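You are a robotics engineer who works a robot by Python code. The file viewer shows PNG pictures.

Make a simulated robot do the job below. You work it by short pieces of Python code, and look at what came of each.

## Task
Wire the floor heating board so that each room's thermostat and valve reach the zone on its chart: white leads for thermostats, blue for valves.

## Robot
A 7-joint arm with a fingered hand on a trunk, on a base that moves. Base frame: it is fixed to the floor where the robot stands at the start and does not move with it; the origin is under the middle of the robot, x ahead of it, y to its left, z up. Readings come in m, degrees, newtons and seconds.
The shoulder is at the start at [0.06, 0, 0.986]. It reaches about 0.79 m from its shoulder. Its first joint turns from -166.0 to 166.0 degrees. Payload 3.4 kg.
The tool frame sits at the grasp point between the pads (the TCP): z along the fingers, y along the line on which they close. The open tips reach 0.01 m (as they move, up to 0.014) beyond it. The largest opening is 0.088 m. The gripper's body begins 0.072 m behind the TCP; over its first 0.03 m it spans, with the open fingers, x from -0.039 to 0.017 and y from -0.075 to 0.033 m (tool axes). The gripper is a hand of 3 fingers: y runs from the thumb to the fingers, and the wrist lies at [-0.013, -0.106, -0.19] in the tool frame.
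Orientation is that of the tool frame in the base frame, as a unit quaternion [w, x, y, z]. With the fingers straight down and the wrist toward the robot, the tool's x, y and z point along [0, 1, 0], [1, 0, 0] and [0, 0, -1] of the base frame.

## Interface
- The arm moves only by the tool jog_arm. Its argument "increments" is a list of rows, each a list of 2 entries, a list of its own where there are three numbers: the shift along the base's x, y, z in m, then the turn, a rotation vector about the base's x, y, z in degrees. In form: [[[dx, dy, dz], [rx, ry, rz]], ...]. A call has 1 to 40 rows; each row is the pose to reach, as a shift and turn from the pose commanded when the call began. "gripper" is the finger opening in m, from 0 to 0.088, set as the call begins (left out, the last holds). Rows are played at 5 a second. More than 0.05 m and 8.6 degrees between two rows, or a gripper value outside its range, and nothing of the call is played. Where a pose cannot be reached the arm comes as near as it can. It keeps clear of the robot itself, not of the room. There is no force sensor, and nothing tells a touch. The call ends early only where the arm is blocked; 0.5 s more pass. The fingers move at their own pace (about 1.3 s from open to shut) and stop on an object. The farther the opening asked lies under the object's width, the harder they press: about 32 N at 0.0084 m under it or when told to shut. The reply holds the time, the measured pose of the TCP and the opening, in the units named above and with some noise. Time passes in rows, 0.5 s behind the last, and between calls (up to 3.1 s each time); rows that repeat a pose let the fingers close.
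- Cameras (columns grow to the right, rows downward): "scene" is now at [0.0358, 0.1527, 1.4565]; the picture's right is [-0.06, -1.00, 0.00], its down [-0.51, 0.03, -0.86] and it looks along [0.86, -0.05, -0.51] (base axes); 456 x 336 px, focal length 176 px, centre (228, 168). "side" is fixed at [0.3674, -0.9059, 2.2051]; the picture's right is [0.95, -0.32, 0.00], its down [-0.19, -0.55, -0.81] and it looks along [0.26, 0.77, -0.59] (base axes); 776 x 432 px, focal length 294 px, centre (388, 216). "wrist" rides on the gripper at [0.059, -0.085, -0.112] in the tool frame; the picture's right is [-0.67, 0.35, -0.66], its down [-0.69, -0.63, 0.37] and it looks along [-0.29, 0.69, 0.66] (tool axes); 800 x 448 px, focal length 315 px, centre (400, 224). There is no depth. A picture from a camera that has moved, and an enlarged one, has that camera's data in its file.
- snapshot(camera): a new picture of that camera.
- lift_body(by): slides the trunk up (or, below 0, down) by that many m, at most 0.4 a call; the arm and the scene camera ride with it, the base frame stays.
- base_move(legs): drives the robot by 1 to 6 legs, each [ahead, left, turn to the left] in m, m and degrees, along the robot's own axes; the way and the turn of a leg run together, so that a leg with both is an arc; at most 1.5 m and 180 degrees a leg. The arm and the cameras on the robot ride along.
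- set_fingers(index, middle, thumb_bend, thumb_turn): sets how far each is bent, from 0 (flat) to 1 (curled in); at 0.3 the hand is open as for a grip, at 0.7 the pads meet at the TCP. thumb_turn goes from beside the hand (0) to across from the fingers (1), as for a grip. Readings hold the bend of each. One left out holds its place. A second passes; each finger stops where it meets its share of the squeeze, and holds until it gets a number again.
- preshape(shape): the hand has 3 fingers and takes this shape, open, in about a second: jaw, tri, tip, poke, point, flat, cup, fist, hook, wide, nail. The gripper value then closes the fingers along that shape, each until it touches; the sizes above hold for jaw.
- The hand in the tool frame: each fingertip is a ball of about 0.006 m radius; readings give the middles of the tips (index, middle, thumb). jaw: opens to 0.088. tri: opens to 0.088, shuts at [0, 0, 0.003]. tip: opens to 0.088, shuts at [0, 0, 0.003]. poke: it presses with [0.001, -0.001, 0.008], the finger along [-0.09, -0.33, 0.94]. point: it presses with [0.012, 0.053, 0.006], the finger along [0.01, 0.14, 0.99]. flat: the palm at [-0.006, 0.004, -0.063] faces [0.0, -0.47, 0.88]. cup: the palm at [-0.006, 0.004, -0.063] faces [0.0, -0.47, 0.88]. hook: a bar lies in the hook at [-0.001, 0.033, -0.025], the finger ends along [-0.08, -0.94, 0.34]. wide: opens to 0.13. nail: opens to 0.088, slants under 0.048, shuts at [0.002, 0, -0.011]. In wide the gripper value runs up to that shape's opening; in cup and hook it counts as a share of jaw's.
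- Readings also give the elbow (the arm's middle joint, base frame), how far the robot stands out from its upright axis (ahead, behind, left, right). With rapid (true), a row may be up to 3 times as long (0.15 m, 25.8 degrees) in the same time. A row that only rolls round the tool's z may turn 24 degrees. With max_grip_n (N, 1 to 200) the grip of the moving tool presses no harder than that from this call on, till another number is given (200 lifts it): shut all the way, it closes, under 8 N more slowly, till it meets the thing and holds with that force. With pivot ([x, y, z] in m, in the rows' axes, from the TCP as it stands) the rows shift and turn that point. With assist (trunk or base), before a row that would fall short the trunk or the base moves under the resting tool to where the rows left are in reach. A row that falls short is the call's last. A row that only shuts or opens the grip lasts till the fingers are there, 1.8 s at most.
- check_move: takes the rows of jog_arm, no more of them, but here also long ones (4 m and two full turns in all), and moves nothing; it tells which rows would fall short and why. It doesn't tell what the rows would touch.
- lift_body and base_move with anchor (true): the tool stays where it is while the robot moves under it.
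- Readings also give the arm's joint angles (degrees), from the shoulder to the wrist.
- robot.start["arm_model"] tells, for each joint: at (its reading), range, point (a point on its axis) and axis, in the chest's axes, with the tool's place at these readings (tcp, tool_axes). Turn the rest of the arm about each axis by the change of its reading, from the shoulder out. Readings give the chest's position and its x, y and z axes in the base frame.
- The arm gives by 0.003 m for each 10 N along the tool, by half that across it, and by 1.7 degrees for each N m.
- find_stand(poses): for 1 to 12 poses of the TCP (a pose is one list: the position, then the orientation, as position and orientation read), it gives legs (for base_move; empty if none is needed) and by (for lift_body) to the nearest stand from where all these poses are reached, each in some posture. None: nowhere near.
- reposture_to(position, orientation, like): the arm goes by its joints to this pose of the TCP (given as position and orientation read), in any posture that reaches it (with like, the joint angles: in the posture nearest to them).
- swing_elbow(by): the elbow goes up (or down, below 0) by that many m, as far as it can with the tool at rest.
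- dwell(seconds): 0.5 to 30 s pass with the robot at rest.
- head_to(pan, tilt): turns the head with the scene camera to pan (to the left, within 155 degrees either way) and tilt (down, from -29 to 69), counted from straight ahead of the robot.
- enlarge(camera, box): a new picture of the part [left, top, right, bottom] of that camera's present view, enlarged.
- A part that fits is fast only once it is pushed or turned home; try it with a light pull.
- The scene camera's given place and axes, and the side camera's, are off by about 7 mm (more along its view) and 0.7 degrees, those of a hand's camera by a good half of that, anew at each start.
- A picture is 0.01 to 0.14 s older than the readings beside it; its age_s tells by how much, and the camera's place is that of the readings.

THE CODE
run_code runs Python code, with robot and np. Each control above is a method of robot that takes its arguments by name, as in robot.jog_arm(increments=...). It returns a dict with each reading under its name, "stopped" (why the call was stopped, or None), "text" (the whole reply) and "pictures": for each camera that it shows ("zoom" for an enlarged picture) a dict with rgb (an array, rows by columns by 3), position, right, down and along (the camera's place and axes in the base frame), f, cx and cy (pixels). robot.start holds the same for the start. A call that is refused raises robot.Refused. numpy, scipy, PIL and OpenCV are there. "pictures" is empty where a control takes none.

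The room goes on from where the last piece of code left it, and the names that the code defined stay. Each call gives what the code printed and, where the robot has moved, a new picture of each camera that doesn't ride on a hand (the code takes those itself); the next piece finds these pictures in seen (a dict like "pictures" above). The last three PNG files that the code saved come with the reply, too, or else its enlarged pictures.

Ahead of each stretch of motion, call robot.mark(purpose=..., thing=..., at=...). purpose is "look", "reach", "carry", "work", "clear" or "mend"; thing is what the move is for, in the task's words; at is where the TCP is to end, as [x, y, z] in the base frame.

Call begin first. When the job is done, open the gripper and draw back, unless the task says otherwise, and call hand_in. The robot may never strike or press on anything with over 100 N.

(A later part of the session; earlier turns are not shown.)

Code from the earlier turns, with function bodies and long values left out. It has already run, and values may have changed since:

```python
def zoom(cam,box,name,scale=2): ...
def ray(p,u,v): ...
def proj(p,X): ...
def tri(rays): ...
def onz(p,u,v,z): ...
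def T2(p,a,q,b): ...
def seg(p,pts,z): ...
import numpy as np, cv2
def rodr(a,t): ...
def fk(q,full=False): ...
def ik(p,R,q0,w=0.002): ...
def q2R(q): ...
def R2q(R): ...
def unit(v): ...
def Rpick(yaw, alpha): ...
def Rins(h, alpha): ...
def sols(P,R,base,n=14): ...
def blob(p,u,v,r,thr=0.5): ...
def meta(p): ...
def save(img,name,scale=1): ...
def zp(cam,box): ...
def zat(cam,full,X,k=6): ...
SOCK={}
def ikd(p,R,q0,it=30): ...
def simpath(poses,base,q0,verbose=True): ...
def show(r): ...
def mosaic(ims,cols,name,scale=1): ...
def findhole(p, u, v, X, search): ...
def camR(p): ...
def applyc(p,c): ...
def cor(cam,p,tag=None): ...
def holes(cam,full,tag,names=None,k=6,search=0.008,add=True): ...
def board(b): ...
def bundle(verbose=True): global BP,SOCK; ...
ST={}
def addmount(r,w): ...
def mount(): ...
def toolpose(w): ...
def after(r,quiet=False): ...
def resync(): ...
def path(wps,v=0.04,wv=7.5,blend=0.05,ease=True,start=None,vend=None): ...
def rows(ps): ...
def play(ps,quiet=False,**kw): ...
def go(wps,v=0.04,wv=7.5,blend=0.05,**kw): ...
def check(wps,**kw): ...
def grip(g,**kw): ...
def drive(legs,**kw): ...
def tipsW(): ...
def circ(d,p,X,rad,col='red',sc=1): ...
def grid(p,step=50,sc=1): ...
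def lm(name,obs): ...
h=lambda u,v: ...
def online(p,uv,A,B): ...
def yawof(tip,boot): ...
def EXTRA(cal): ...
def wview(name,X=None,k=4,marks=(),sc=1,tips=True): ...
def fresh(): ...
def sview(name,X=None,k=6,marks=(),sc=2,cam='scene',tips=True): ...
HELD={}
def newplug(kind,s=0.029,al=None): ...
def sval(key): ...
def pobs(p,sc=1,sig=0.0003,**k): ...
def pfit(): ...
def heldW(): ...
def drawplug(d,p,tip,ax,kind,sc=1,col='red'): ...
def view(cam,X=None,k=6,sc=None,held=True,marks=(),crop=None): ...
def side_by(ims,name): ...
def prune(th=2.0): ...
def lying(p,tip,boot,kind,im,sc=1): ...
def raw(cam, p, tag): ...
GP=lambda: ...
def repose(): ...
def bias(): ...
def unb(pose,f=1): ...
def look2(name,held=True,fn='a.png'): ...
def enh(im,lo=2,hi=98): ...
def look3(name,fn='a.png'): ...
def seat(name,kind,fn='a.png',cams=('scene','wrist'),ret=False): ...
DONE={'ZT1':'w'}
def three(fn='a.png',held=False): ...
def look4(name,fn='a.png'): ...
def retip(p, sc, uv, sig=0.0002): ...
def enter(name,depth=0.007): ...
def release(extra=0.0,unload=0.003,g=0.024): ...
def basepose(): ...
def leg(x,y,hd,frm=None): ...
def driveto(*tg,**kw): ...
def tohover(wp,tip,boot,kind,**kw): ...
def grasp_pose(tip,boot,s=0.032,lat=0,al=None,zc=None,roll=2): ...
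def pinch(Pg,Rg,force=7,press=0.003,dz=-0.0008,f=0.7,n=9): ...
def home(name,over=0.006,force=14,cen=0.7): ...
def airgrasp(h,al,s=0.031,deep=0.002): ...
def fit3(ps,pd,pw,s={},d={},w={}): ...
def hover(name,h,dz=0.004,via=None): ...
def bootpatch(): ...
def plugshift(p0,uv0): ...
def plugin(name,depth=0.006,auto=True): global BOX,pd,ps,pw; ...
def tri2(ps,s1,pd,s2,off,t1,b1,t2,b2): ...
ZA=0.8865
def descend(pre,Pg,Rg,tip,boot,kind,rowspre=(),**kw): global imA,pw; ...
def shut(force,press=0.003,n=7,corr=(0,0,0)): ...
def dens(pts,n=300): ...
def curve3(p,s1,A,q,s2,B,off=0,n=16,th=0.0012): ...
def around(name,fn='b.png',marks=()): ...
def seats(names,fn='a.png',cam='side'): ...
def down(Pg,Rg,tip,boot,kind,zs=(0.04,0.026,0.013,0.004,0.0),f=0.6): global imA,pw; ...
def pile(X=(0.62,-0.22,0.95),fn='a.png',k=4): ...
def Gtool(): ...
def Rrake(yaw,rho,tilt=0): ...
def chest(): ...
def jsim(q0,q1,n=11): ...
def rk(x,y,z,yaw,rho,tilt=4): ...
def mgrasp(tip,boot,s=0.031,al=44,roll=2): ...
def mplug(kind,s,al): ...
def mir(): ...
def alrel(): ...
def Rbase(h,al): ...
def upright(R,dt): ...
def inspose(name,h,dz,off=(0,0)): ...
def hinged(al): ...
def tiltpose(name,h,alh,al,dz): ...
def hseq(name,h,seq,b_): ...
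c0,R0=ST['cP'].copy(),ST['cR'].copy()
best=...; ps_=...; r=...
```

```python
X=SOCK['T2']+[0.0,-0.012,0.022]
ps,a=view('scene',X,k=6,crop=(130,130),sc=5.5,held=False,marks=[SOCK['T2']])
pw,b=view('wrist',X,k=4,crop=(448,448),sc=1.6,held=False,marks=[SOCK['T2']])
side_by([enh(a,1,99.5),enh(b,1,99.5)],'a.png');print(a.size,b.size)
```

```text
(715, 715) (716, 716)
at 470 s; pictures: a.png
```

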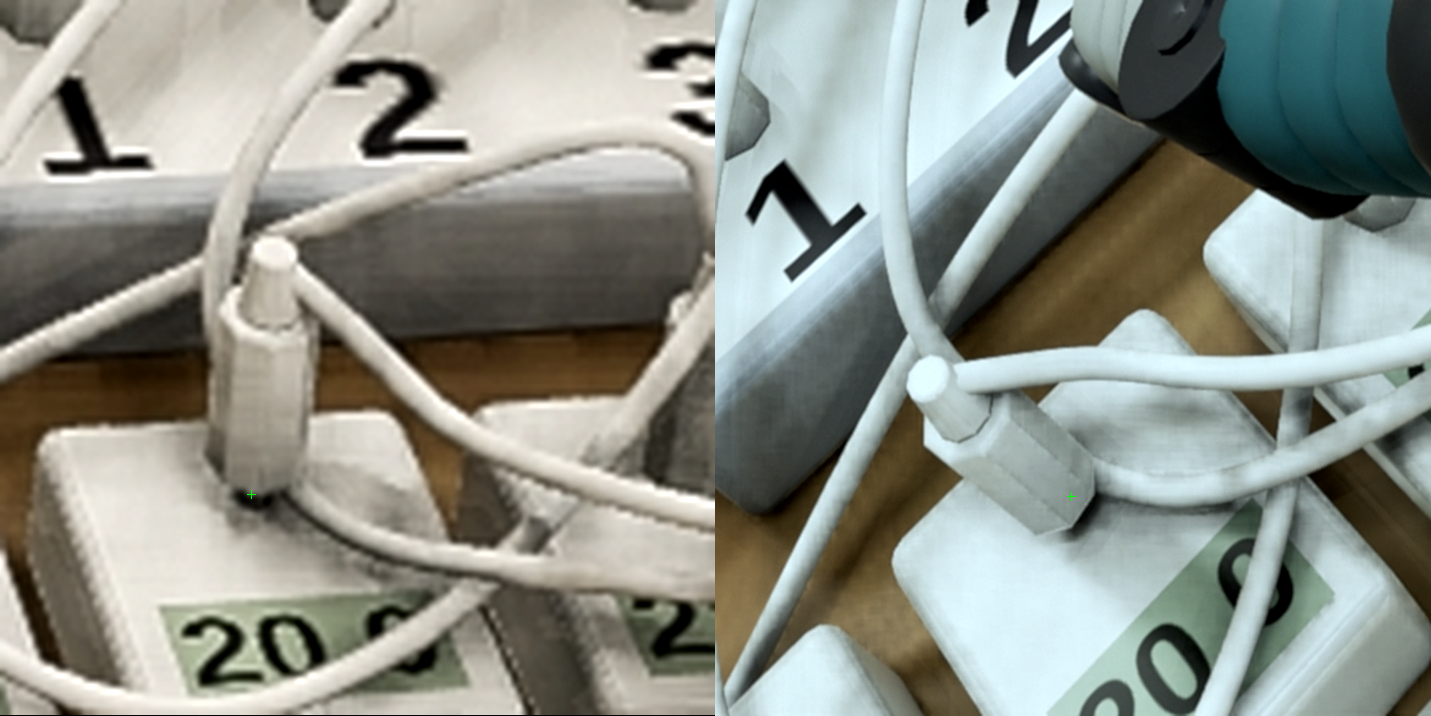

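```python
def c3(A,B_,n=8,off=715,s1=5.5,s2=1.6,O=SOCK['T2']):
    for c_ in curve3(ps,s1,A,pw,s2,B_,off=off,n=n): print([np.round((x-O)*1e3).astype(int).tolist() for x in c_],end=' ')
    print()
print('4 upper');c3([(370,0),(305,85),(255,165),(222,240),(213,320)],[(912,0),(900,100),(896,200),(905,280),(945,355)])
print('4 lower');c3([(290,495),(340,530),(420,555),(520,570),(620,578),(715,575)],[(1090,472),(1150,487),(1220,485),(1300,460),(1370,422),(1431,385)])
print('own');c3([(300,280),(370,345),(450,425),(550,465),(640,495),(715,515)],[(960,378),(1050,368),(1130,361),(1230,370),(1330,368),(1431,343)])
print('1');c3([(0,365),(100,318),(200,272),(300,222),(450,172),(620,130)],[(735,695),(810,535),(880,400),(945,295),(1010,200),(1085,100)])
print('2');c3([(0,665),(100,700),(200,712),(330,685),(450,610),(540,535),(620,435),(710,300)],[(1212,716),(1245,620),(1275,520),(1297,410),(1305,300),(1310,225)],n=10)
X,e=tri([ray(ps,274/5.5,254/5.5),ray(pw,(931-715)/1.6,378/1.6)]);print('boot',(X-SOCK['T2'])*1e3,e)
```

```text
4 upper
[[48, -24, 43]] [[43, -18, 41]] [[37, -13, 39]] [[32, -8, 35]] [[28, -4, 32]] [[25, 0, 26]] [[23, 1, 20]] [] 
4 lower
[[-1, -5, 1]] [[-9, -9, 2]] [[-17, -15, 5]] [[-23, -21, 8]] [[-28, -27, 11]] [[-32, -34, 13]] [[-35, -40, 15]] [] 
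own
[[-4, -1, 40]] [[-6, -8, 33]] [[-6, -15, 24]] [[-10, -21, 19]] [[-19, -26, 22]] [[-28, -32, 27]] [[-35, -38, 29]] [[-40, -44, 30]] 
1
[[38, 24, -9]] [[36, 14, -1]] [[29, 4, 11]] [[16, -2, 29]] [[7, -9, 43]] [[8, -21, 46]] [[9, -33, 48]] [] 
2
[] [] [] [] [[-30, -9, -1]] [[-26, -20, 4]] [] [] [[-69, -20, 78]] [[-91, -15, 109]] 
boot [-2.0942  2.2525 42.2512] [np.float64(0.0002692412274912468), np.float64(0.00026924122749096273)]
at 470 s; pictures: none, as the robot has not moved
```

```python
Rv=Rins(8,75);TIPC=np.array([0.0008,-0.0014,0.003])
def tipto(X,R=None):
    R=Rv if R is None else R;return np.array(X)-R@TIPC,R
O=SOCK['T2'];Pa,_=tipto(O+[0.0,0.01,0.17])
B,C=chest();q=np.array(ST['r']['joint angles'])
for s_ in sols(*tipto(O+[0.027,0.0,0.014]),(*B,-1.1)): print(s_)
q1=ik(C.T@(Pa-B),C.T@Rv,np.array([-25,25,-30,70,10,60,50.]));q1=np.array(q1[0] if isinstance(q1,tuple) else q1);print(q1);jsim(q,q1)
```

```text
([-41, 62, -75, 63, 29, 63, 74], [0.43, 1.0, 1.1])
([29, 64, 78, 63, 79, -94, -64], [0.45, 0.79, 1.09])
([-41, 63, -77, 63, 32, 63, 73], [0.43, 1.0, 1.1])
([-9, 41, -4, 63, -37, 65, 105], [0.42, 0.9, 1.16])
([7, 42, 23, 63, 124, -71, -69], [0.43, 0.86, 1.16])
([15, 46, 39, 63, 112, -76, -66], [0.43, 0.84, 1.15])
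([-1, 41, 10, 63, -47, 68, 108], [0.43, 0.88, 1.16])
([140, -83, 73, 63, 68, 76, 62], [0.45, 1.01, 1.03])
([7, 42, 22, 63, 124, -71, -69], [0.43, 0.86, 1.16])
([-152, -83, -74, 63, -132, 108, 109], [0.47, 0.78, 1.03])
([-38, 56, -64, 63, -164, -61, -100], [0.43, 0.99, 1.12])
([18, 48, 44, 63, -72, 78, 115], [0.44, 0.83, 1.14])
[-25.2645  42.185  -45.2775  39.0952  -3.5874  84.3688  80.2129]
0.0 [0.72 0.78 1.07] cam [0.61 0.8  1.18] wrist [0.51 0.77 1.15]
0.1 [0.73 0.72 1.12] cam [0.62 0.76 1.22] wrist [0.52 0.75 1.18]
0.2 [0.74 0.65 1.14] cam [0.64 0.71 1.24] wrist [0.54 0.72 1.2 ]
0.3 [0.74 0.6  1.13] cam [0.66 0.67 1.24] wrist [0.56 0.69 1.2 ]
0.4 [0.74 0.57 1.09] cam [0.68 0.63 1.22] wrist [0.58 0.67 1.2 ]
0.5 [0.75 0.55 1.05] cam [0.71 0.62 1.19] wrist [0.61 0.66 1.19]
0.6 [0.75 0.56 1.02] cam [0.74 0.62 1.16] wrist [0.64 0.67 1.18]
0.7 [0.76 0.6  1.01] cam [0.77 0.66 1.15] wrist [0.68 0.7  1.19]
0.8 [0.77 0.65 1.03] cam [0.8  0.72 1.16] wrist [0.7  0.75 1.21]
0.9 [0.79 0.73 1.06] cam [0.81 0.8  1.19] wrist [0.72 0.83 1.24]
1.0 [0.78 0.84 1.1 ] cam [0.8  0.92 1.22] wrist [0.71 0.93 1.28]
at 470 s; pictures: none, as the robot has not moved
```

```python
Pa=np.array([0.70,0.82,1.15]);Ra=Rins(12,65)
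q1=ik(C.T@(Pa-B),C.T@Ra,np.array([-10,10,-10,80,-15,60,80.]));q1=np.array(q1[0] if isinstance(q1,tuple) else q1);print(q1);jsim(q,q1,7)
robot.mark(purpose='mend',thing='white lead',at=(O+[0.027,0.014,0.014]).tolist())
def reposture(Pa,Ra,like):
    try:
        r=robot.reposture_to(position=Pa.tolist(),orientation=[float(x) for x in R2q(Ra)],like=[float(x) for x in like])
        ST.pop('cP',None);after(r);ST['cP']=Pa.copy();ST['cR']=Ra.copy();print(ST['P']-Pa);return True
    except robot.Refused as e: print('refused',e);return False
if reposture(Pa,Ra,q1):
    wp=[tipto(O+[0.02,0.016,0.14]),tipto(O+[0.027,0.018,0.075])]
    r=check(wp+[tipto(O+[0.027,0.018,0.012]),tipto(O+[0.028,-0.02,0.014])])
    if 'every row' in r['text']:
        go(wp,gripper=0.0,max_grip_n=5,blend=0.02);print(ST['r']['fingertips']);p1,p2,p3=around('T2',marks=[O+[0.027,0.018,0.012]])
```

```text
[-14.1931   4.6952  -9.5518  77.9475 -34.4864  71.0575  93.9029]
0.0 [0.72 0.78 1.07] cam [0.61 0.8  1.18] wrist [0.51 0.77 1.15]
0.2 [0.74 0.74 1.09] cam [0.64 0.8  1.19] wrist [0.54 0.78 1.17]
0.3 [0.76 0.72 1.1 ] cam [0.67 0.8  1.2 ] wrist [0.57 0.79 1.18]
0.5 [0.76 0.72 1.11] cam [0.7  0.81 1.21] wrist [0.59 0.81 1.2 ]
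0.7 [0.75 0.73 1.12] cam [0.71 0.83 1.23] wrist [0.6  0.84 1.23]
0.8 [0.73 0.77 1.13] cam [0.71 0.86 1.25] wrist [0.6  0.87 1.27]
1.0 [0.7  0.82 1.15] cam [0.69 0.9  1.28] wrist [0.59 0.9  1.32]
t 474.7 P [0.6998 0.8225 1.1492] gap 0.0212 q [-10   5  -5  78 -35  71  94]
[-0.0002  0.0025 -0.0008]
every row is in reach
fingertips at the last pose, as now bent (base frame): [[0.814, 0.791, 0.938], [0.793, 0.807, 0.977], [0.809, 0.823, 0.939]]
t 477.2 P [0.8095 0.8445 1.0016] gap 0.0000 q [-13  41  -9  52 -32  74  98] | off mm [-0.1  0.  -0.6] deg [-0.1 -0.2 -0.1]
[[0.0008, 0.0013, 0.0035], [-0.0069, -0.0035, -0.048], [-0.0004, -0.0059, 0.0023]]
at 477 s; pictures: scene, side, b.png
```

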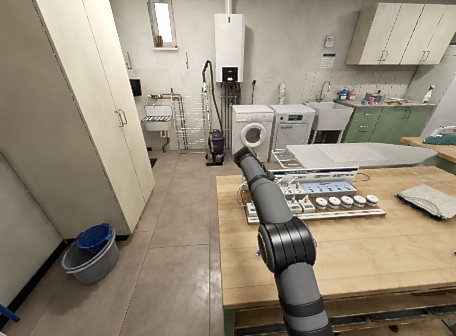

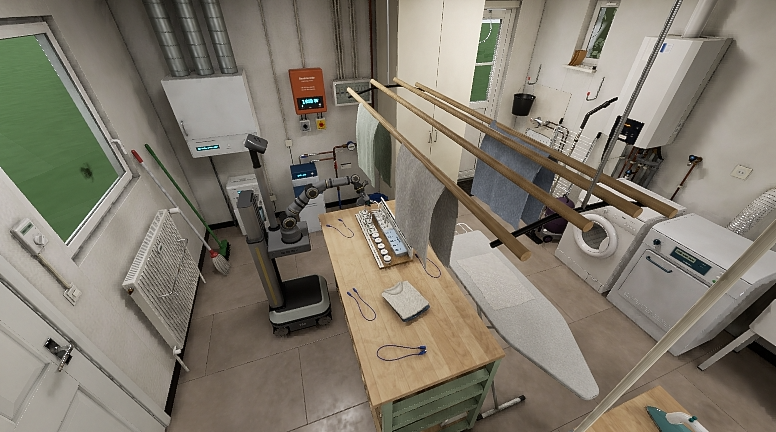

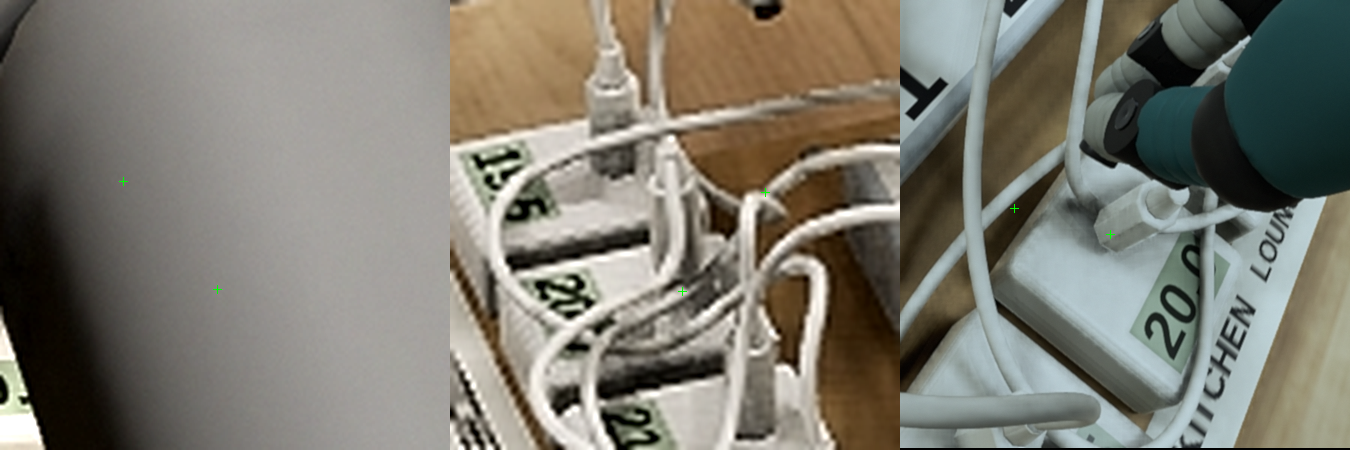

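```python
pts=[(27,19,60),(27,20,42),(27,20,26),(27,19,16),(27,12,14),(27,3,14),(27,-6,15),(27,-13,18),(27,-14,26)]
play([tipto(O+np.array(p_)*1e-3) for p_ in pts]);print(ST['r']['fingertips']);p1,p2,p3=around('T2')
pw,b=view('wrist',O+[0.005,0,0.015],k=4,held=False);b.save('a.png')
```

```text
t 479.5 P [0.8083 0.812  0.9528] gap 0.0000 q [-11  40 -11  62 -32  64 100] | off mm [-1.3 -0.5 -0.3] deg [-0.1 -0.1 -0.1]
[[0.0008, 0.0013, 0.0035], [-0.0069, -0.0035, -0.048], [-0.0004, -0.0059, 0.0023]]
at 480 s; pictures: scene, side, b.png, a.png
```

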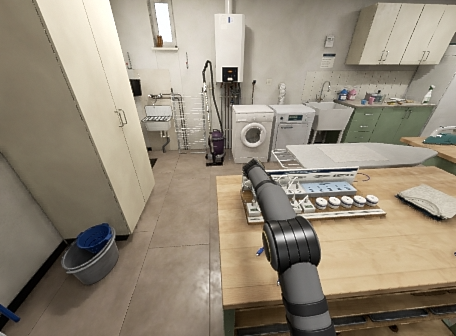

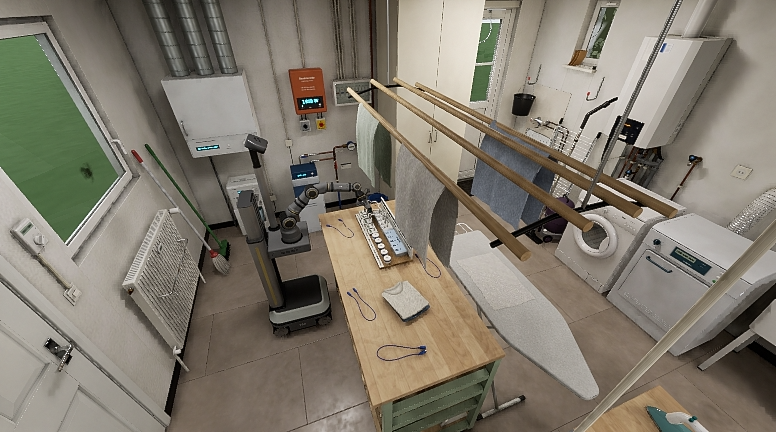

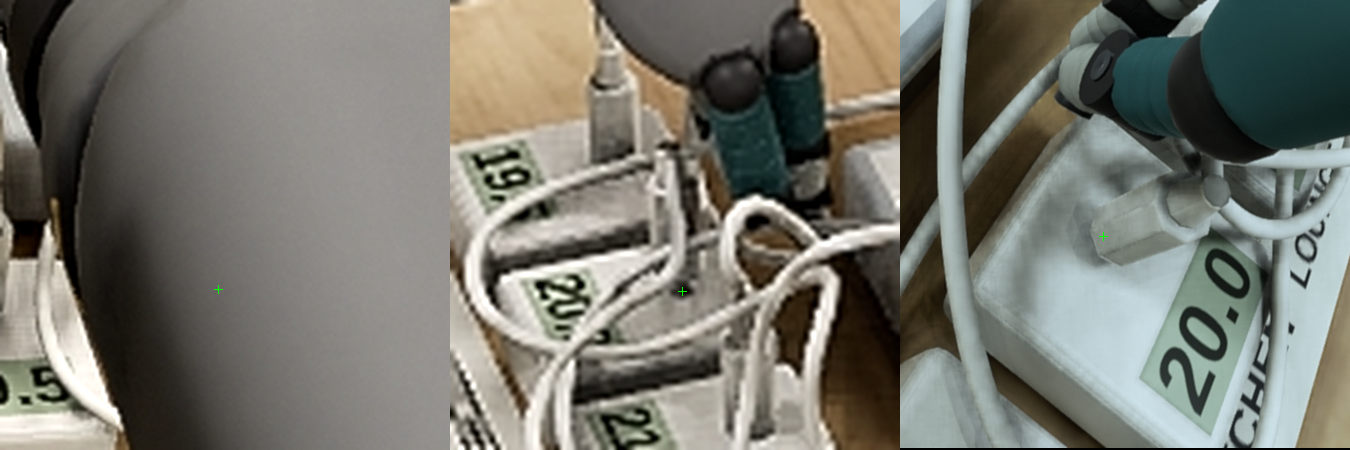

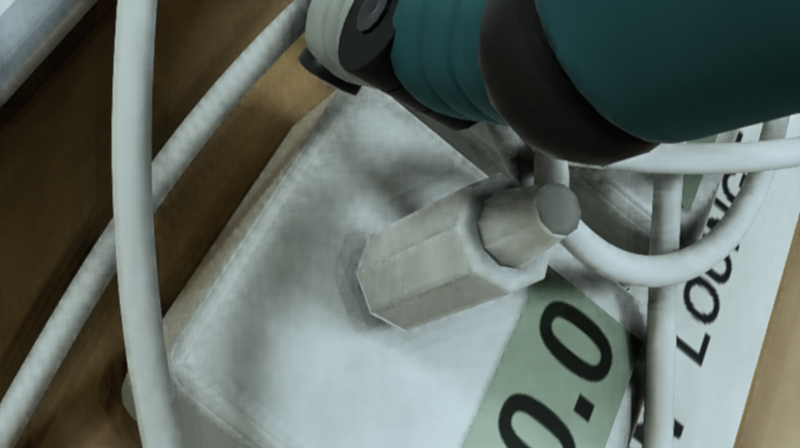

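```python
pts=[(27,-14,38),(25,-12,52),(17,-7,62),(6,-1,64),(-1,1.5,62)]
play([tipto(O+np.array(p_)*1e-3) for p_ in pts]);print(ST['r']['fingertips'],np.round((tipsW()-O)*1e3,1))
pw,b=view('wrist',O+[0.0,0,0.03],k=3.5,held=False,marks=[O]);pd,c=view('side',O+[0,0,0.035],crop=(70,75),sc=6,held=False,marks=[O]);side_by([b,enh(c,1,99.5)],'a.png')
```

```text
t 481.0 P [0.7783 0.8297 0.9898] gap 0.0000 q [-14  32 -11  69 -33  67 101] | off mm [-3.3  1.7  0.6] deg [-0.1 -0.1 -0.1]
[[0.0008, 0.0013, 0.0035], [-0.0069, -0.0035, -0.048], [-0.0004, -0.0059, 0.0023]] [[ -3.8   0.5  62.1]
 [-25.1   2.5 109.8]
 [ -6.2   7.5  63. ]]
at 481 s; pictures: scene, side, a.png
```

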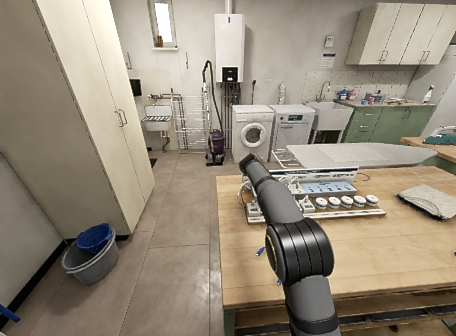

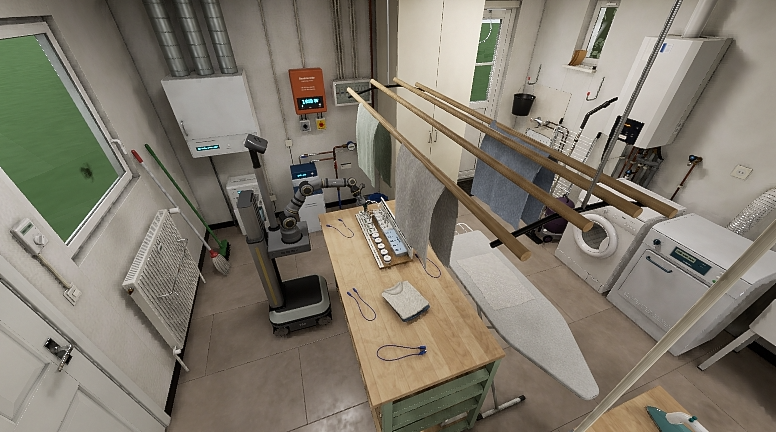

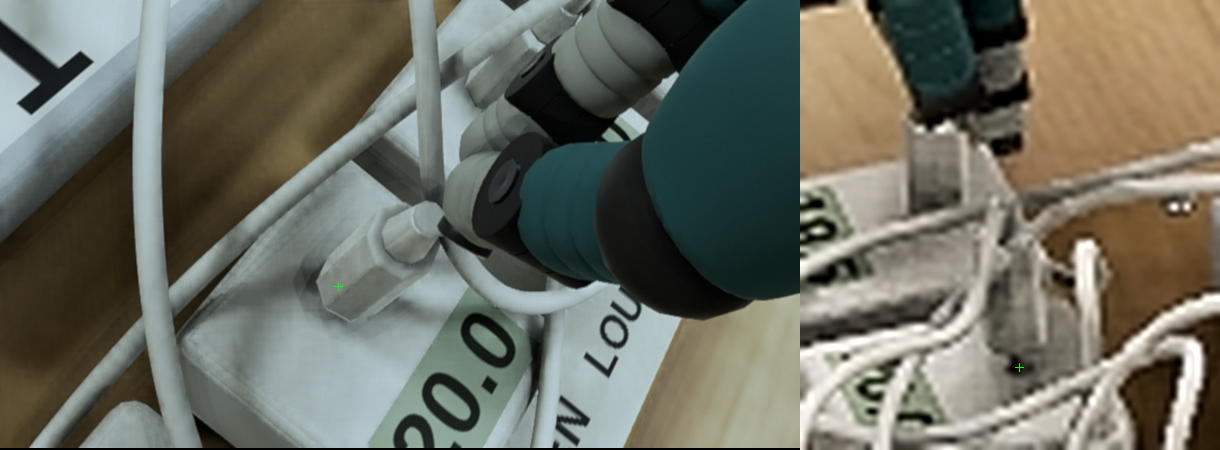

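```python
X,e=tri([ray(pw,428,217),ray(pd,196/6,203/6)]);print((X-O)*1e3,e)
m=(tipsW()[0]+tipsW()[2])/2;c0,R0=ST['cP'].copy(),ST['cR'].copy()
tgt0=np.array([X[0],X[1],0]);tgt1=np.array([O[0]*0.7+X[0]*0.3,O[1]*0.7+X[1]*0.3,0])
robot.mark(purpose='work',thing='white lead',at=(O+[0,0,0.043]).tolist())
ps_=[(c0+(tgt0*(1-f)+tgt1*f+[0,0,O[2]+z*1e-3]-m),R0) for z,f in [(57,0),(52,0),(49,0),(46,0.3),(43,0.6),(40,1),(37.5,1)]]
play(ps_,max_grip_n=10);print(ST['r']['fingertips'],np.round((tipsW()-O)*1e3,1))
ims=seat('T2','w',cams=('wrist','side'),ret=True);side_by(ims,'a.png')
```

```text
[-2.2966  2.1718 40.6824] [np.float64(0.00023380972347960925), np.float64(0.00023380972347942472)]
t 482.9 P [0.7852 0.8252 0.9681] gap 0.0000 q [-14  33 -12  70 -33  64 102] | off mm [-0.6  0.5  4. ] deg [-0.2 -0.3 -0.1]
[[0.0008, 0.0013, 0.0035], [-0.0074, -0.0023, -0.049], [-0.0008, -0.0051, 0.0024]] [[  3.2  -4.   40.5]
 [-18.9  -3.3  89. ]
 [  0.5   2.1  41.1]]
at 483 s; pictures: scene, side, a.png
```

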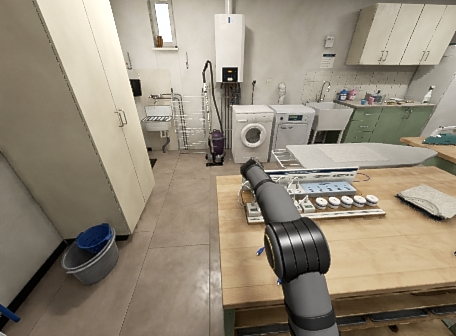

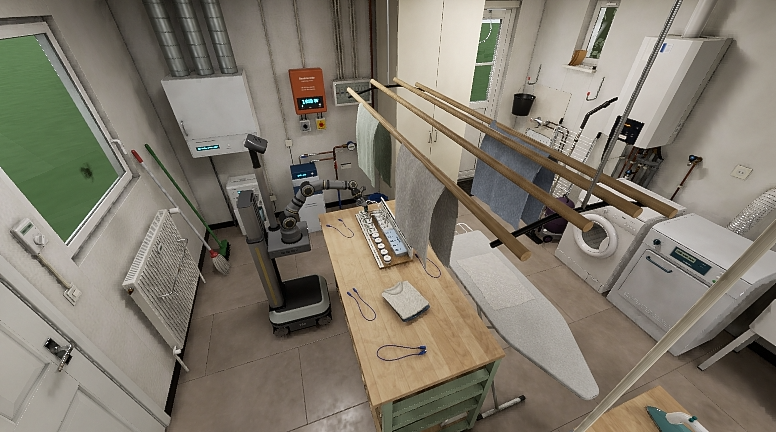

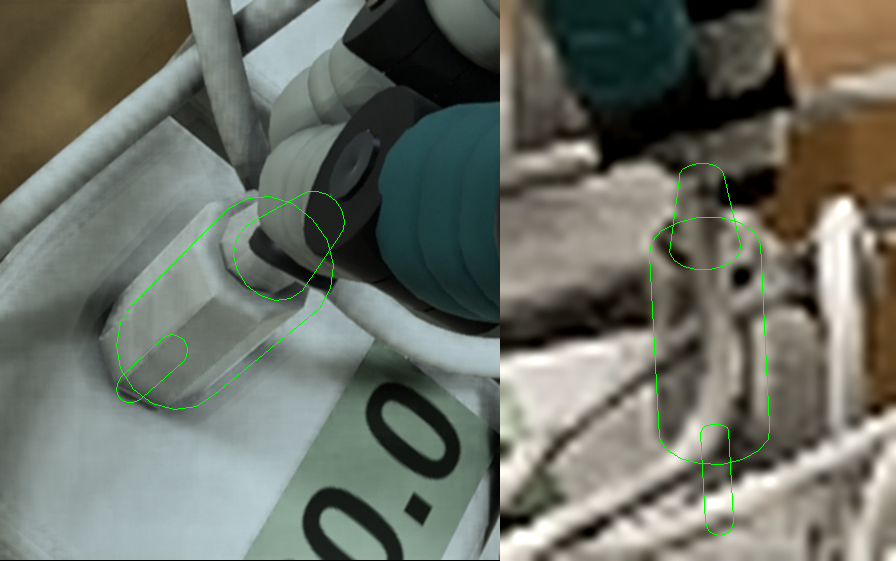

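```python
DONE['T2']='w'
pd,c=view('side',np.array([0.58,0.79,0.886]),crop=(220,170),sc=5,held=False);c=enh(c,0.5,99.8);c.save('a.png')
```

```text
at 483 s; pictures: a.png
```

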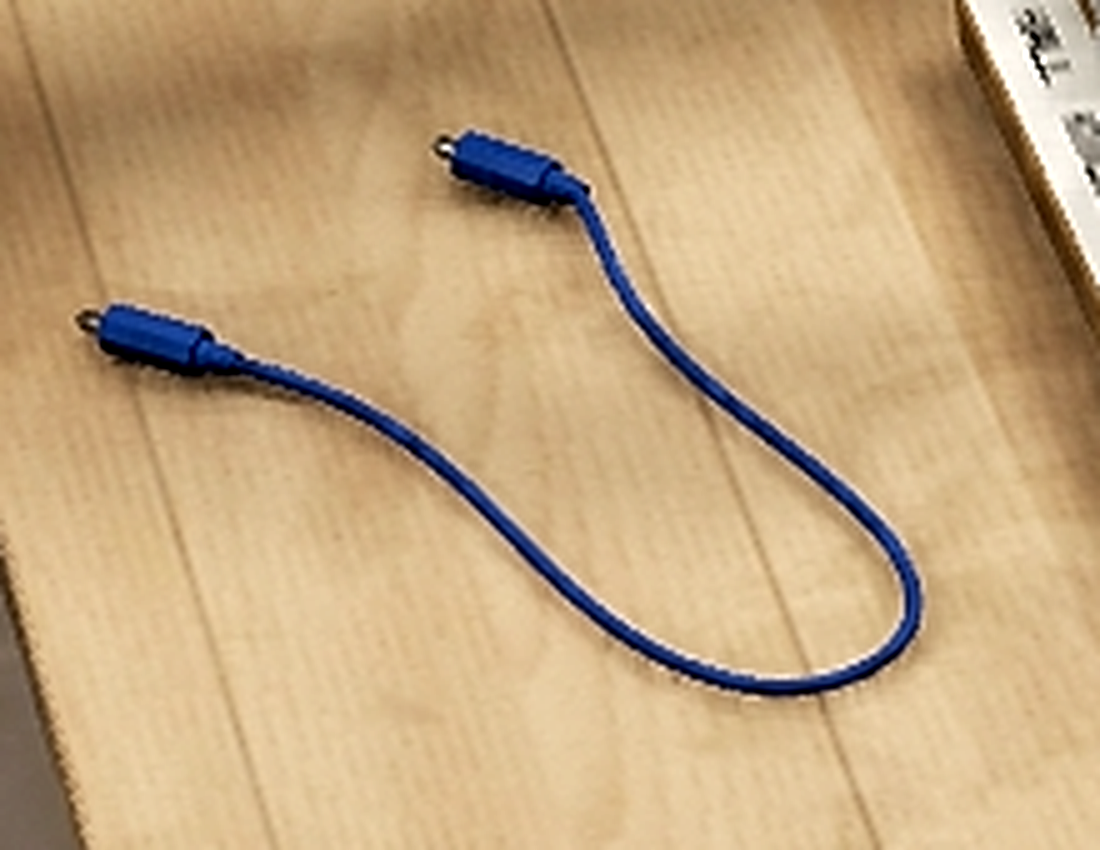

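```python
tip=onz(pd,77/5,318/5,ZA);boot=onz(pd,241/5,361/5,ZA);print(tip,boot,yawof(tip,boot),np.linalg.norm(tip-boot))
tK=onz(pd,433/5,143/5,ZA);bK=onz(pd,589/5,193/5,ZA);print(tK,bK,yawof(tK,bK),np.linalg.norm(tK-bK))
c0,R0=ST['cP'].copy(),ST['cR'].copy();bp=np.array(basepose())
for al in (44,38):
  Pg,Rg=grasp_pose(tip,boot,0.027,al=al)
  for tg in [bp[:2],(0.10,0.88),(0.17,1.0),(0.17,1.10),(0.10,1.05)]:
    sh=np.r_[bp[:2]-tg,0]
    wp=[(c0+[0,0,0.06],R0),(Pg+sh+[0.03,0,0.16],Rpick(165,15)),(Pg+sh+[0,0,0.06],Rg),(Pg+sh,Rg)]
    pp=path(wp);r=robot.check_move(increments=rows(pp));print(al,np.round(tg,2),r['text'][:110].replace('\n',' '))
```

```text
[0.4788 0.8697 0.8865] [0.5138 0.8397 0.8865] 139.49820053829686 0.04606906116137886
[0.5747 0.9133 0.8865] [0.6075 0.88   0.8865] 134.655462999321 0.0467506314602095
44 [0.17 0.88] every row is in reach fingertips at the last pose, as now bent (base frame): [[0.498, 0.849, 0.886], [0.524, 0
44 [0.1  0.88] would fall short: row 9, 10, 11, 12, 13, 14 (row 9: joint 6 at its end (1 is at the shoulder); short by 0.006 
44 [0.17 1.  ] every row is in reach fingertips at the last pose, as now bent (base frame): [[0.498, 0.73, 0.886], [0.525, 0.
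44 [0.17 1.1 ] every row is in reach fingertips at the last pose, as now bent (base frame): [[0.498, 0.63, 0.886], [0.525, 0.
44 [0.1  1.05] would fall short: row 12, 13, 14, 15 (row 12: joint 6 at its end (1 is at the shoulder); short by 0.008 m and 
38 [0.17 0.88] every row is in reach fingertips at the last pose, as now bent (base frame): [[0.498, 0.849, 0.886], [0.521, 0
38 [0.1  0.88] would fall short: row 11, 12 (row 11: joint 6 at its end (1 is at the shoulder); short by 0.022 m and 8.0 degr
38 [0.17 1.  ] every row is in reach fingertips at the last pose, as now bent (base frame): [[0.499, 0.73, 0.886], [0.522, 0.
38 [0.17 1.1 ] every row is in reach fingertips at the last pose, as now bent (base frame): [[0.499, 0.63, 0.886], [0.522, 0.
38 [0.1  1.05] every row is in reach fingertips at the last pose, as now bent (base frame): [[0.569, 0.68, 0.886], [0.592, 0.
at 483 s; pictures: scene, side
```

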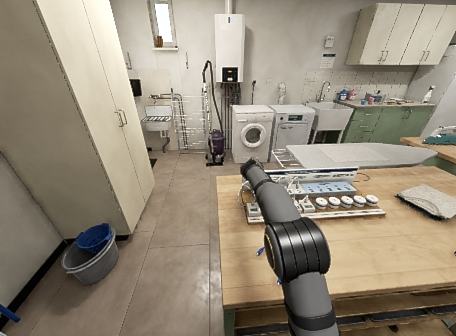

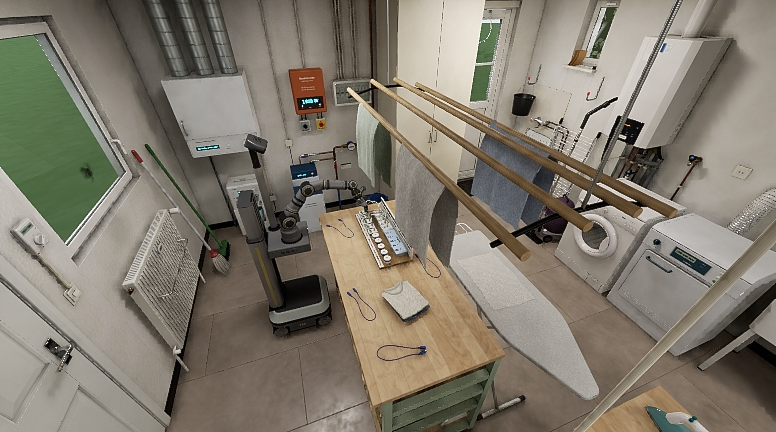

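```python
Pg,Rg=grasp_pose(tip,boot,0.027,al=44)
wp=[(c0+[0,0,0.06],R0),(Pg+[0.06,0,0.17],Rpick(165,15)),(Pg+[0,0,0.09],Rg),(Pg+[0,0,0.05],Rg)]
robot.mark(purpose='reach',thing='blue lead',at=Pg.tolist())
ps_=[(c0+[0,0,0.006],R0),(c0+[0,0,0.02],R0)];ps_+=path(wp,start=ps_[-1],blend=0.03)
r=robot.check_move(increments=rows(ps_+[(Pg+[0,0,0.025],Rg),(Pg-[0,0,0.003],Rg)]));print(r['text'][:150])
if 'every row' in r['text']:
    play(ps_,gripper=0.023,max_grip_n=9);print(ST['r']['elbow'])
    pw,b=view('wrist',(tip+boot)/2+[0,0,0.008],k=3.5);lying(pw,tip,boot,'b',b);b.save('a.png');seats(['T2','T3','T1','T4'],'b.png')
```

```text
would fall short: row 13, 14, 15, 16 (row 13: joint 6 at its end (1 is at the shoulder); short by 0.016 m and 7.0 degrees; another posture of the arm
at 483 s; pictures: scene, side
```

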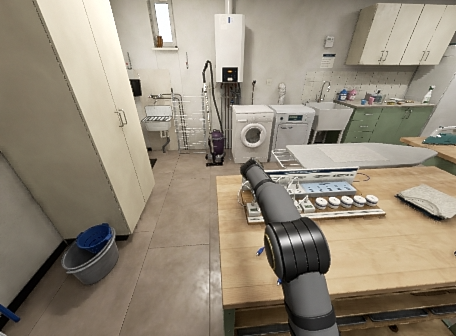

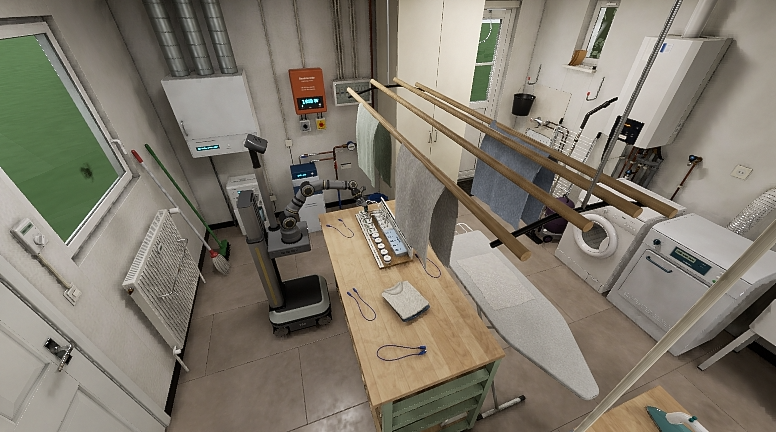

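```python
for base in [(0.171,0.878,0.985,-1.1),(0.171,0.878,1.08,-1.1),(0.21,0.878,0.985,-1.1),(0.21,1.0,0.985,-1.1)]:
    S_=sols(Pg+[0,0,0.03],Rg,base,n=20);print(base,sorted([(abs(s_[0][5]),s_[0],s_[1]) for s_ in S_])[:3])
```

```text
(0.171, 0.878, 0.985, -1.1) [(112, [-39, 41, -55, 94, 6, 112, 90], [0.4, 0.97, 1.17]), (112, [-28, 34, -38, 94, 0, 112, 99], [0.39, 0.93, 1.19]), (112, [-17, 30, -23, 94, -4, 112, 105], [0.39, 0.91, 1.19])]
(0.171, 0.878, 1.08, -1.1) [(102, [-38, 55, -53, 96, -164, -102, -92], [0.43, 0.99, 1.21]), (102, [-38, 55, -53, 96, -164, -102, -92], [0.43, 0.99, 1.21]), (102, [-38, 55, -53, 96, -164, -102, -92], [0.43, 0.99, 1.21])]
(0.21, 0.878, 0.985, -1.1) [(108, [-28, 25, -35, 105, -3, 108, 103], [0.4, 0.92, 1.21]), (108, [-26, 24, -32, 105, -4, 108, 104], [0.4, 0.91, 1.21]), (109, [-54, 45, -73, 105, 10, 109, 81], [0.41, 1.01, 1.16])]
(0.21, 1.0, 0.985, -1.1) [(101, [-29, 44, -65, 98, -2, 101, 72], [0.45, 1.06, 1.16]), (102, [-35, 56, -77, 98, 7, 102, 61], [0.47, 1.09, 1.12]), (102, [-26, 40, -59, 98, -5, 102, 76], [0.45, 1.05, 1.17])]
at 483 s; pictures: none, as the robot has not moved
```

```python
Rh=grasp_pose(tip,boot,0.027,al=41)[1]
wp=[(c0+[0,0,0.06],R0),(Pg+[0.06,0,0.16],Rpick(165,10)),(Pg+[0.005,0,0.085],Rpick(145,30)),(Pg+[0,0,0.042],Rh)]
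ps_=[(c0+[0,0,0.006],R0),(c0+[0,0,0.02],R0)];ps_+=path(wp,start=ps_[-1],blend=0.03)
r=robot.check_move(increments=rows(ps_+[(Pg+[0,0,0.02],Rg),(Pg-[0,0,0.003],Rg)]));print(r['text'][:150])
if 'every row' in r['text']:
    play(ps_,gripper=0.023,max_grip_n=9);print(ST['r']['elbow'])
    pw,b=view('wrist',(tip+boot)/2+[0,0,0.008],k=3.5);lying(pw,tip,boot,'b',b);b.save('a.png');seats(['T2','T3','T1','T4'],'b.png')
```

```text
every row is in reach
fingertips at the last pose, as now bent (base frame): [[0.498, 0.849, 0.883], [0.524, 0.834, 0.926], [0.502, 0.855, 0.885]]
t 486.5 P [0.4996 0.8501 0.9303] gap 0.0231 q [-12  27 -17  94  -7 113 109] | off mm [-0.6 -0.1 -0.6] deg [ 0.1  0.  -0. ]
[0.3764, 0.8984, 1.2036]
at 487 s; pictures: scene, side, a.png, b.png
```

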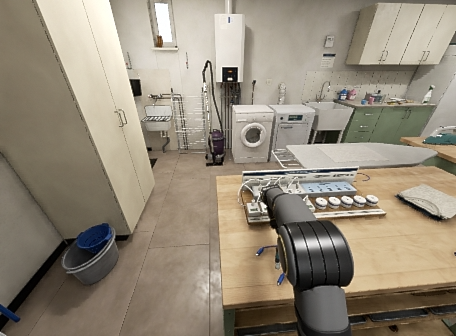

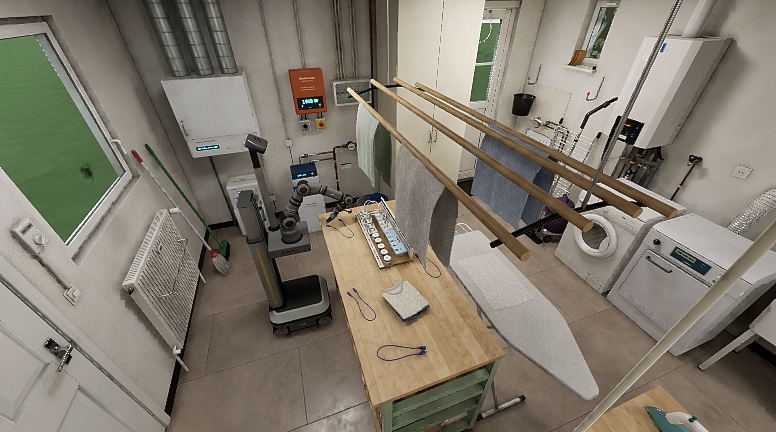

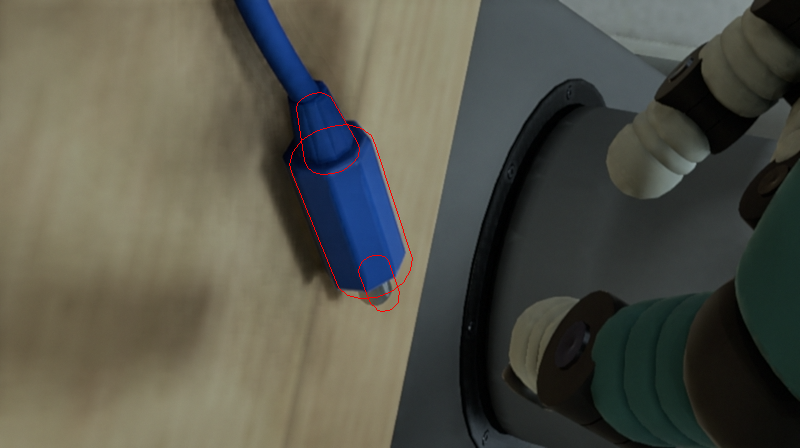

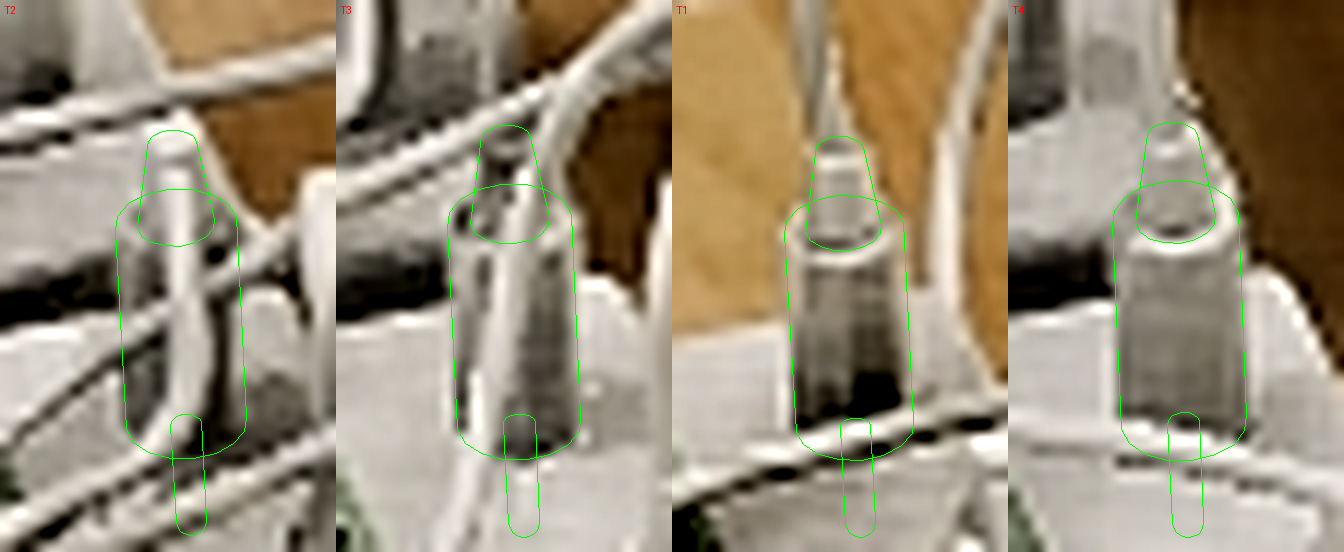

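```python
Pg,Rg=grasp_pose(tip,boot,0.0285,al=44)
b_=(ST['P']-ST['cP'])*0.6;b_[2]=0.0012
play([(Pg-b_+[0,0,z],grasp_pose(tip,boot,0.0285,al=a)[1]) for z,a in ((0.032,42),(0.02,43.5),(0.009,44),(0.003,44),(0,44))]);e=ST['P']-Pg
print(np.round(tipsW()[0],4),np.round(tipsW()[2],4),'err',np.round(e*1e3,1))
pw,imA=view('wrist',GP(),k=5,crop=(450,448),held=False);lying(pw,tip,boot,'b',imA)
if np.linalg.norm(e[:2])<0.003 and e[2]<0.002: print(shut(9,corr=(-e[0]*.5,-e[1]*.5,0)))
```

```text
t 487.9 P [0.5007 0.8493 0.8872] gap 0.0236 q [-10  33 -16  95  -5 108 108] | off mm [-0.9 -0.  -0.5] deg [ 0.2 -0.1  0.1]
[0.4884 0.8371 0.8854] [0.5108 0.8638 0.8856] err [-0.5  0.  -1.7]
t 489.6 P [0.5002 0.8487 0.8886] gap 0.0076 q [-10  33 -16  94  -5 109 108] | off mm [-1.6 -0.6  3.9] deg [0.1 0.4 0.1]
[[0.0001, 0.0091, 0.0039], [-0.0069, -0.0031, -0.0437], [-0.0008, -0.0097, 0.0021]] [0.4923 0.8434 0.8861] [0.505  0.8574 0.8873] gap 0.0189
True
at 490 s; pictures: scene, side, a.png
```

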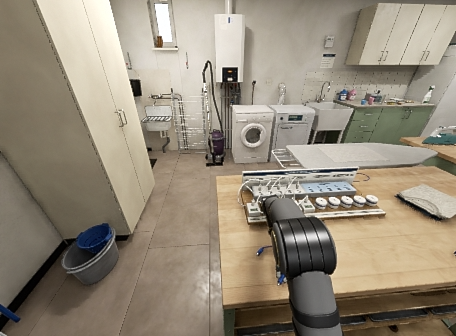

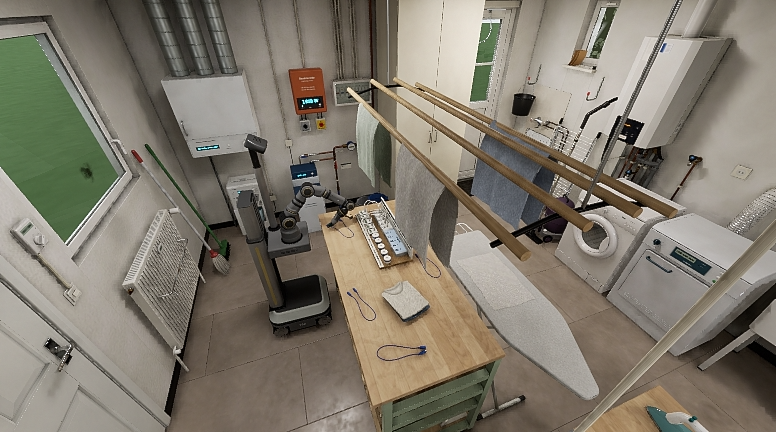

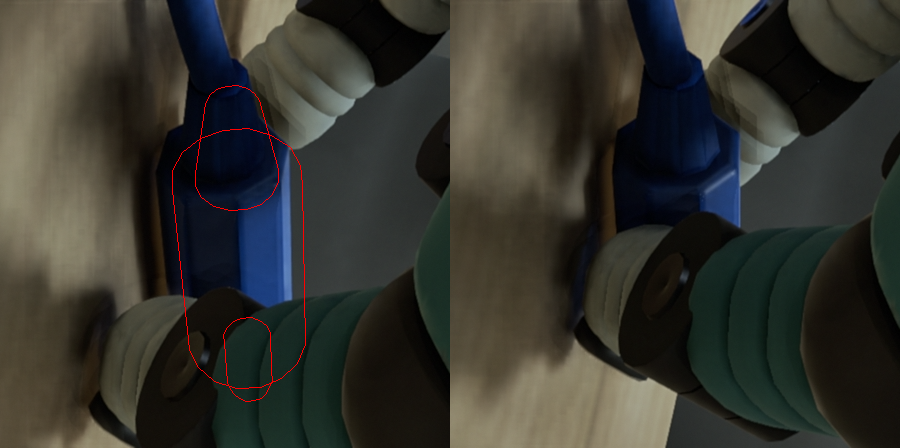

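```python
newplug('b',0.026,38);c0=ST['cP'].copy()
robot.mark(purpose='carry',thing='blue lead',at=inspose('ZV1',55,0.0)[0].tolist())
ps_=[(c0+[0,0,0.006],Rg),(c0+[0.001,0,0.016],Rg)]
ps_+=path([(c0+[0.012,-0.005,0.06],Rpick(148,34)),(np.array([0.575,0.83,1.04]),Rpick(-170,15))],start=ps_[-1],v=0.035,wv=7.5,blend=0.03)
r=robot.check_move(increments=rows(ps_));print(len(ps_),r['text'][:120])
if 'every row' in r['text']:
    play(ps_);print(ST['r']['fingertips'])
    driveto((0.205,0.65,-1.0))
    P1,R1=inspose('ZV1',55,0.028)
    wp=[(np.array([0.74,0.575,1.06]),Rpick(-140,-25)),(P1+[-0.03,-0.008,0.035],R1),(P1,R1)]
    r=check(wp+[(P1-[0,0,0.045],R1)])
    if 'every row' in r['text']:
        go(wp,v=0.035,wv=7.5,blend=0.03);print(ST['r']['fingertips']);ps,pd,pw=three(held=True);_=pile((0.72,0.65,0.95),'b.png',k=4)
```

```text
12 every row is in reach
fingertips at the last pose, as now bent (base frame): [[0.576, 0.82, 1.036], [0.579, 0.834, 1.084
t 492.6 P [0.5759 0.8307 1.0403] gap 0.0064 q [-21   5 -11  94 -36  94  86] | off mm [0.9 0.7 0.3] deg [-0.2  0.  -0. ]
[[0.0013, 0.01, 0.0035], [-0.0073, -0.0024, -0.0478], [-0.0012, -0.0114, 0.0029]]
t 494.7 P [0.6085 0.5988 1.0402] gap 0.0043 q [-21   5 -11  94 -36  94  86]
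base [ 0.205   0.6476 -0.8808]
every row is in reach
fingertips at the last pose, as now bent (base frame): [[0.894, 0.586, 0.939], [0.858, 0.556, 0.964], [0.876, 0.597, 0.939]]
t 498.2 P [0.8843 0.5901 0.9855] gap 0.0082 q [ 14  31  -1  84  73  24 -20] | off mm [ 1.8  2.2 -1.1] deg [-0.1  0.  -0.2]
[[0.0013, 0.01, 0.0035], [-0.0074, -0.0022, -0.0478], [-0.0011, -0.0096, 0.0018]]
at 499 s; pictures: scene, side, a.png, b.png
```

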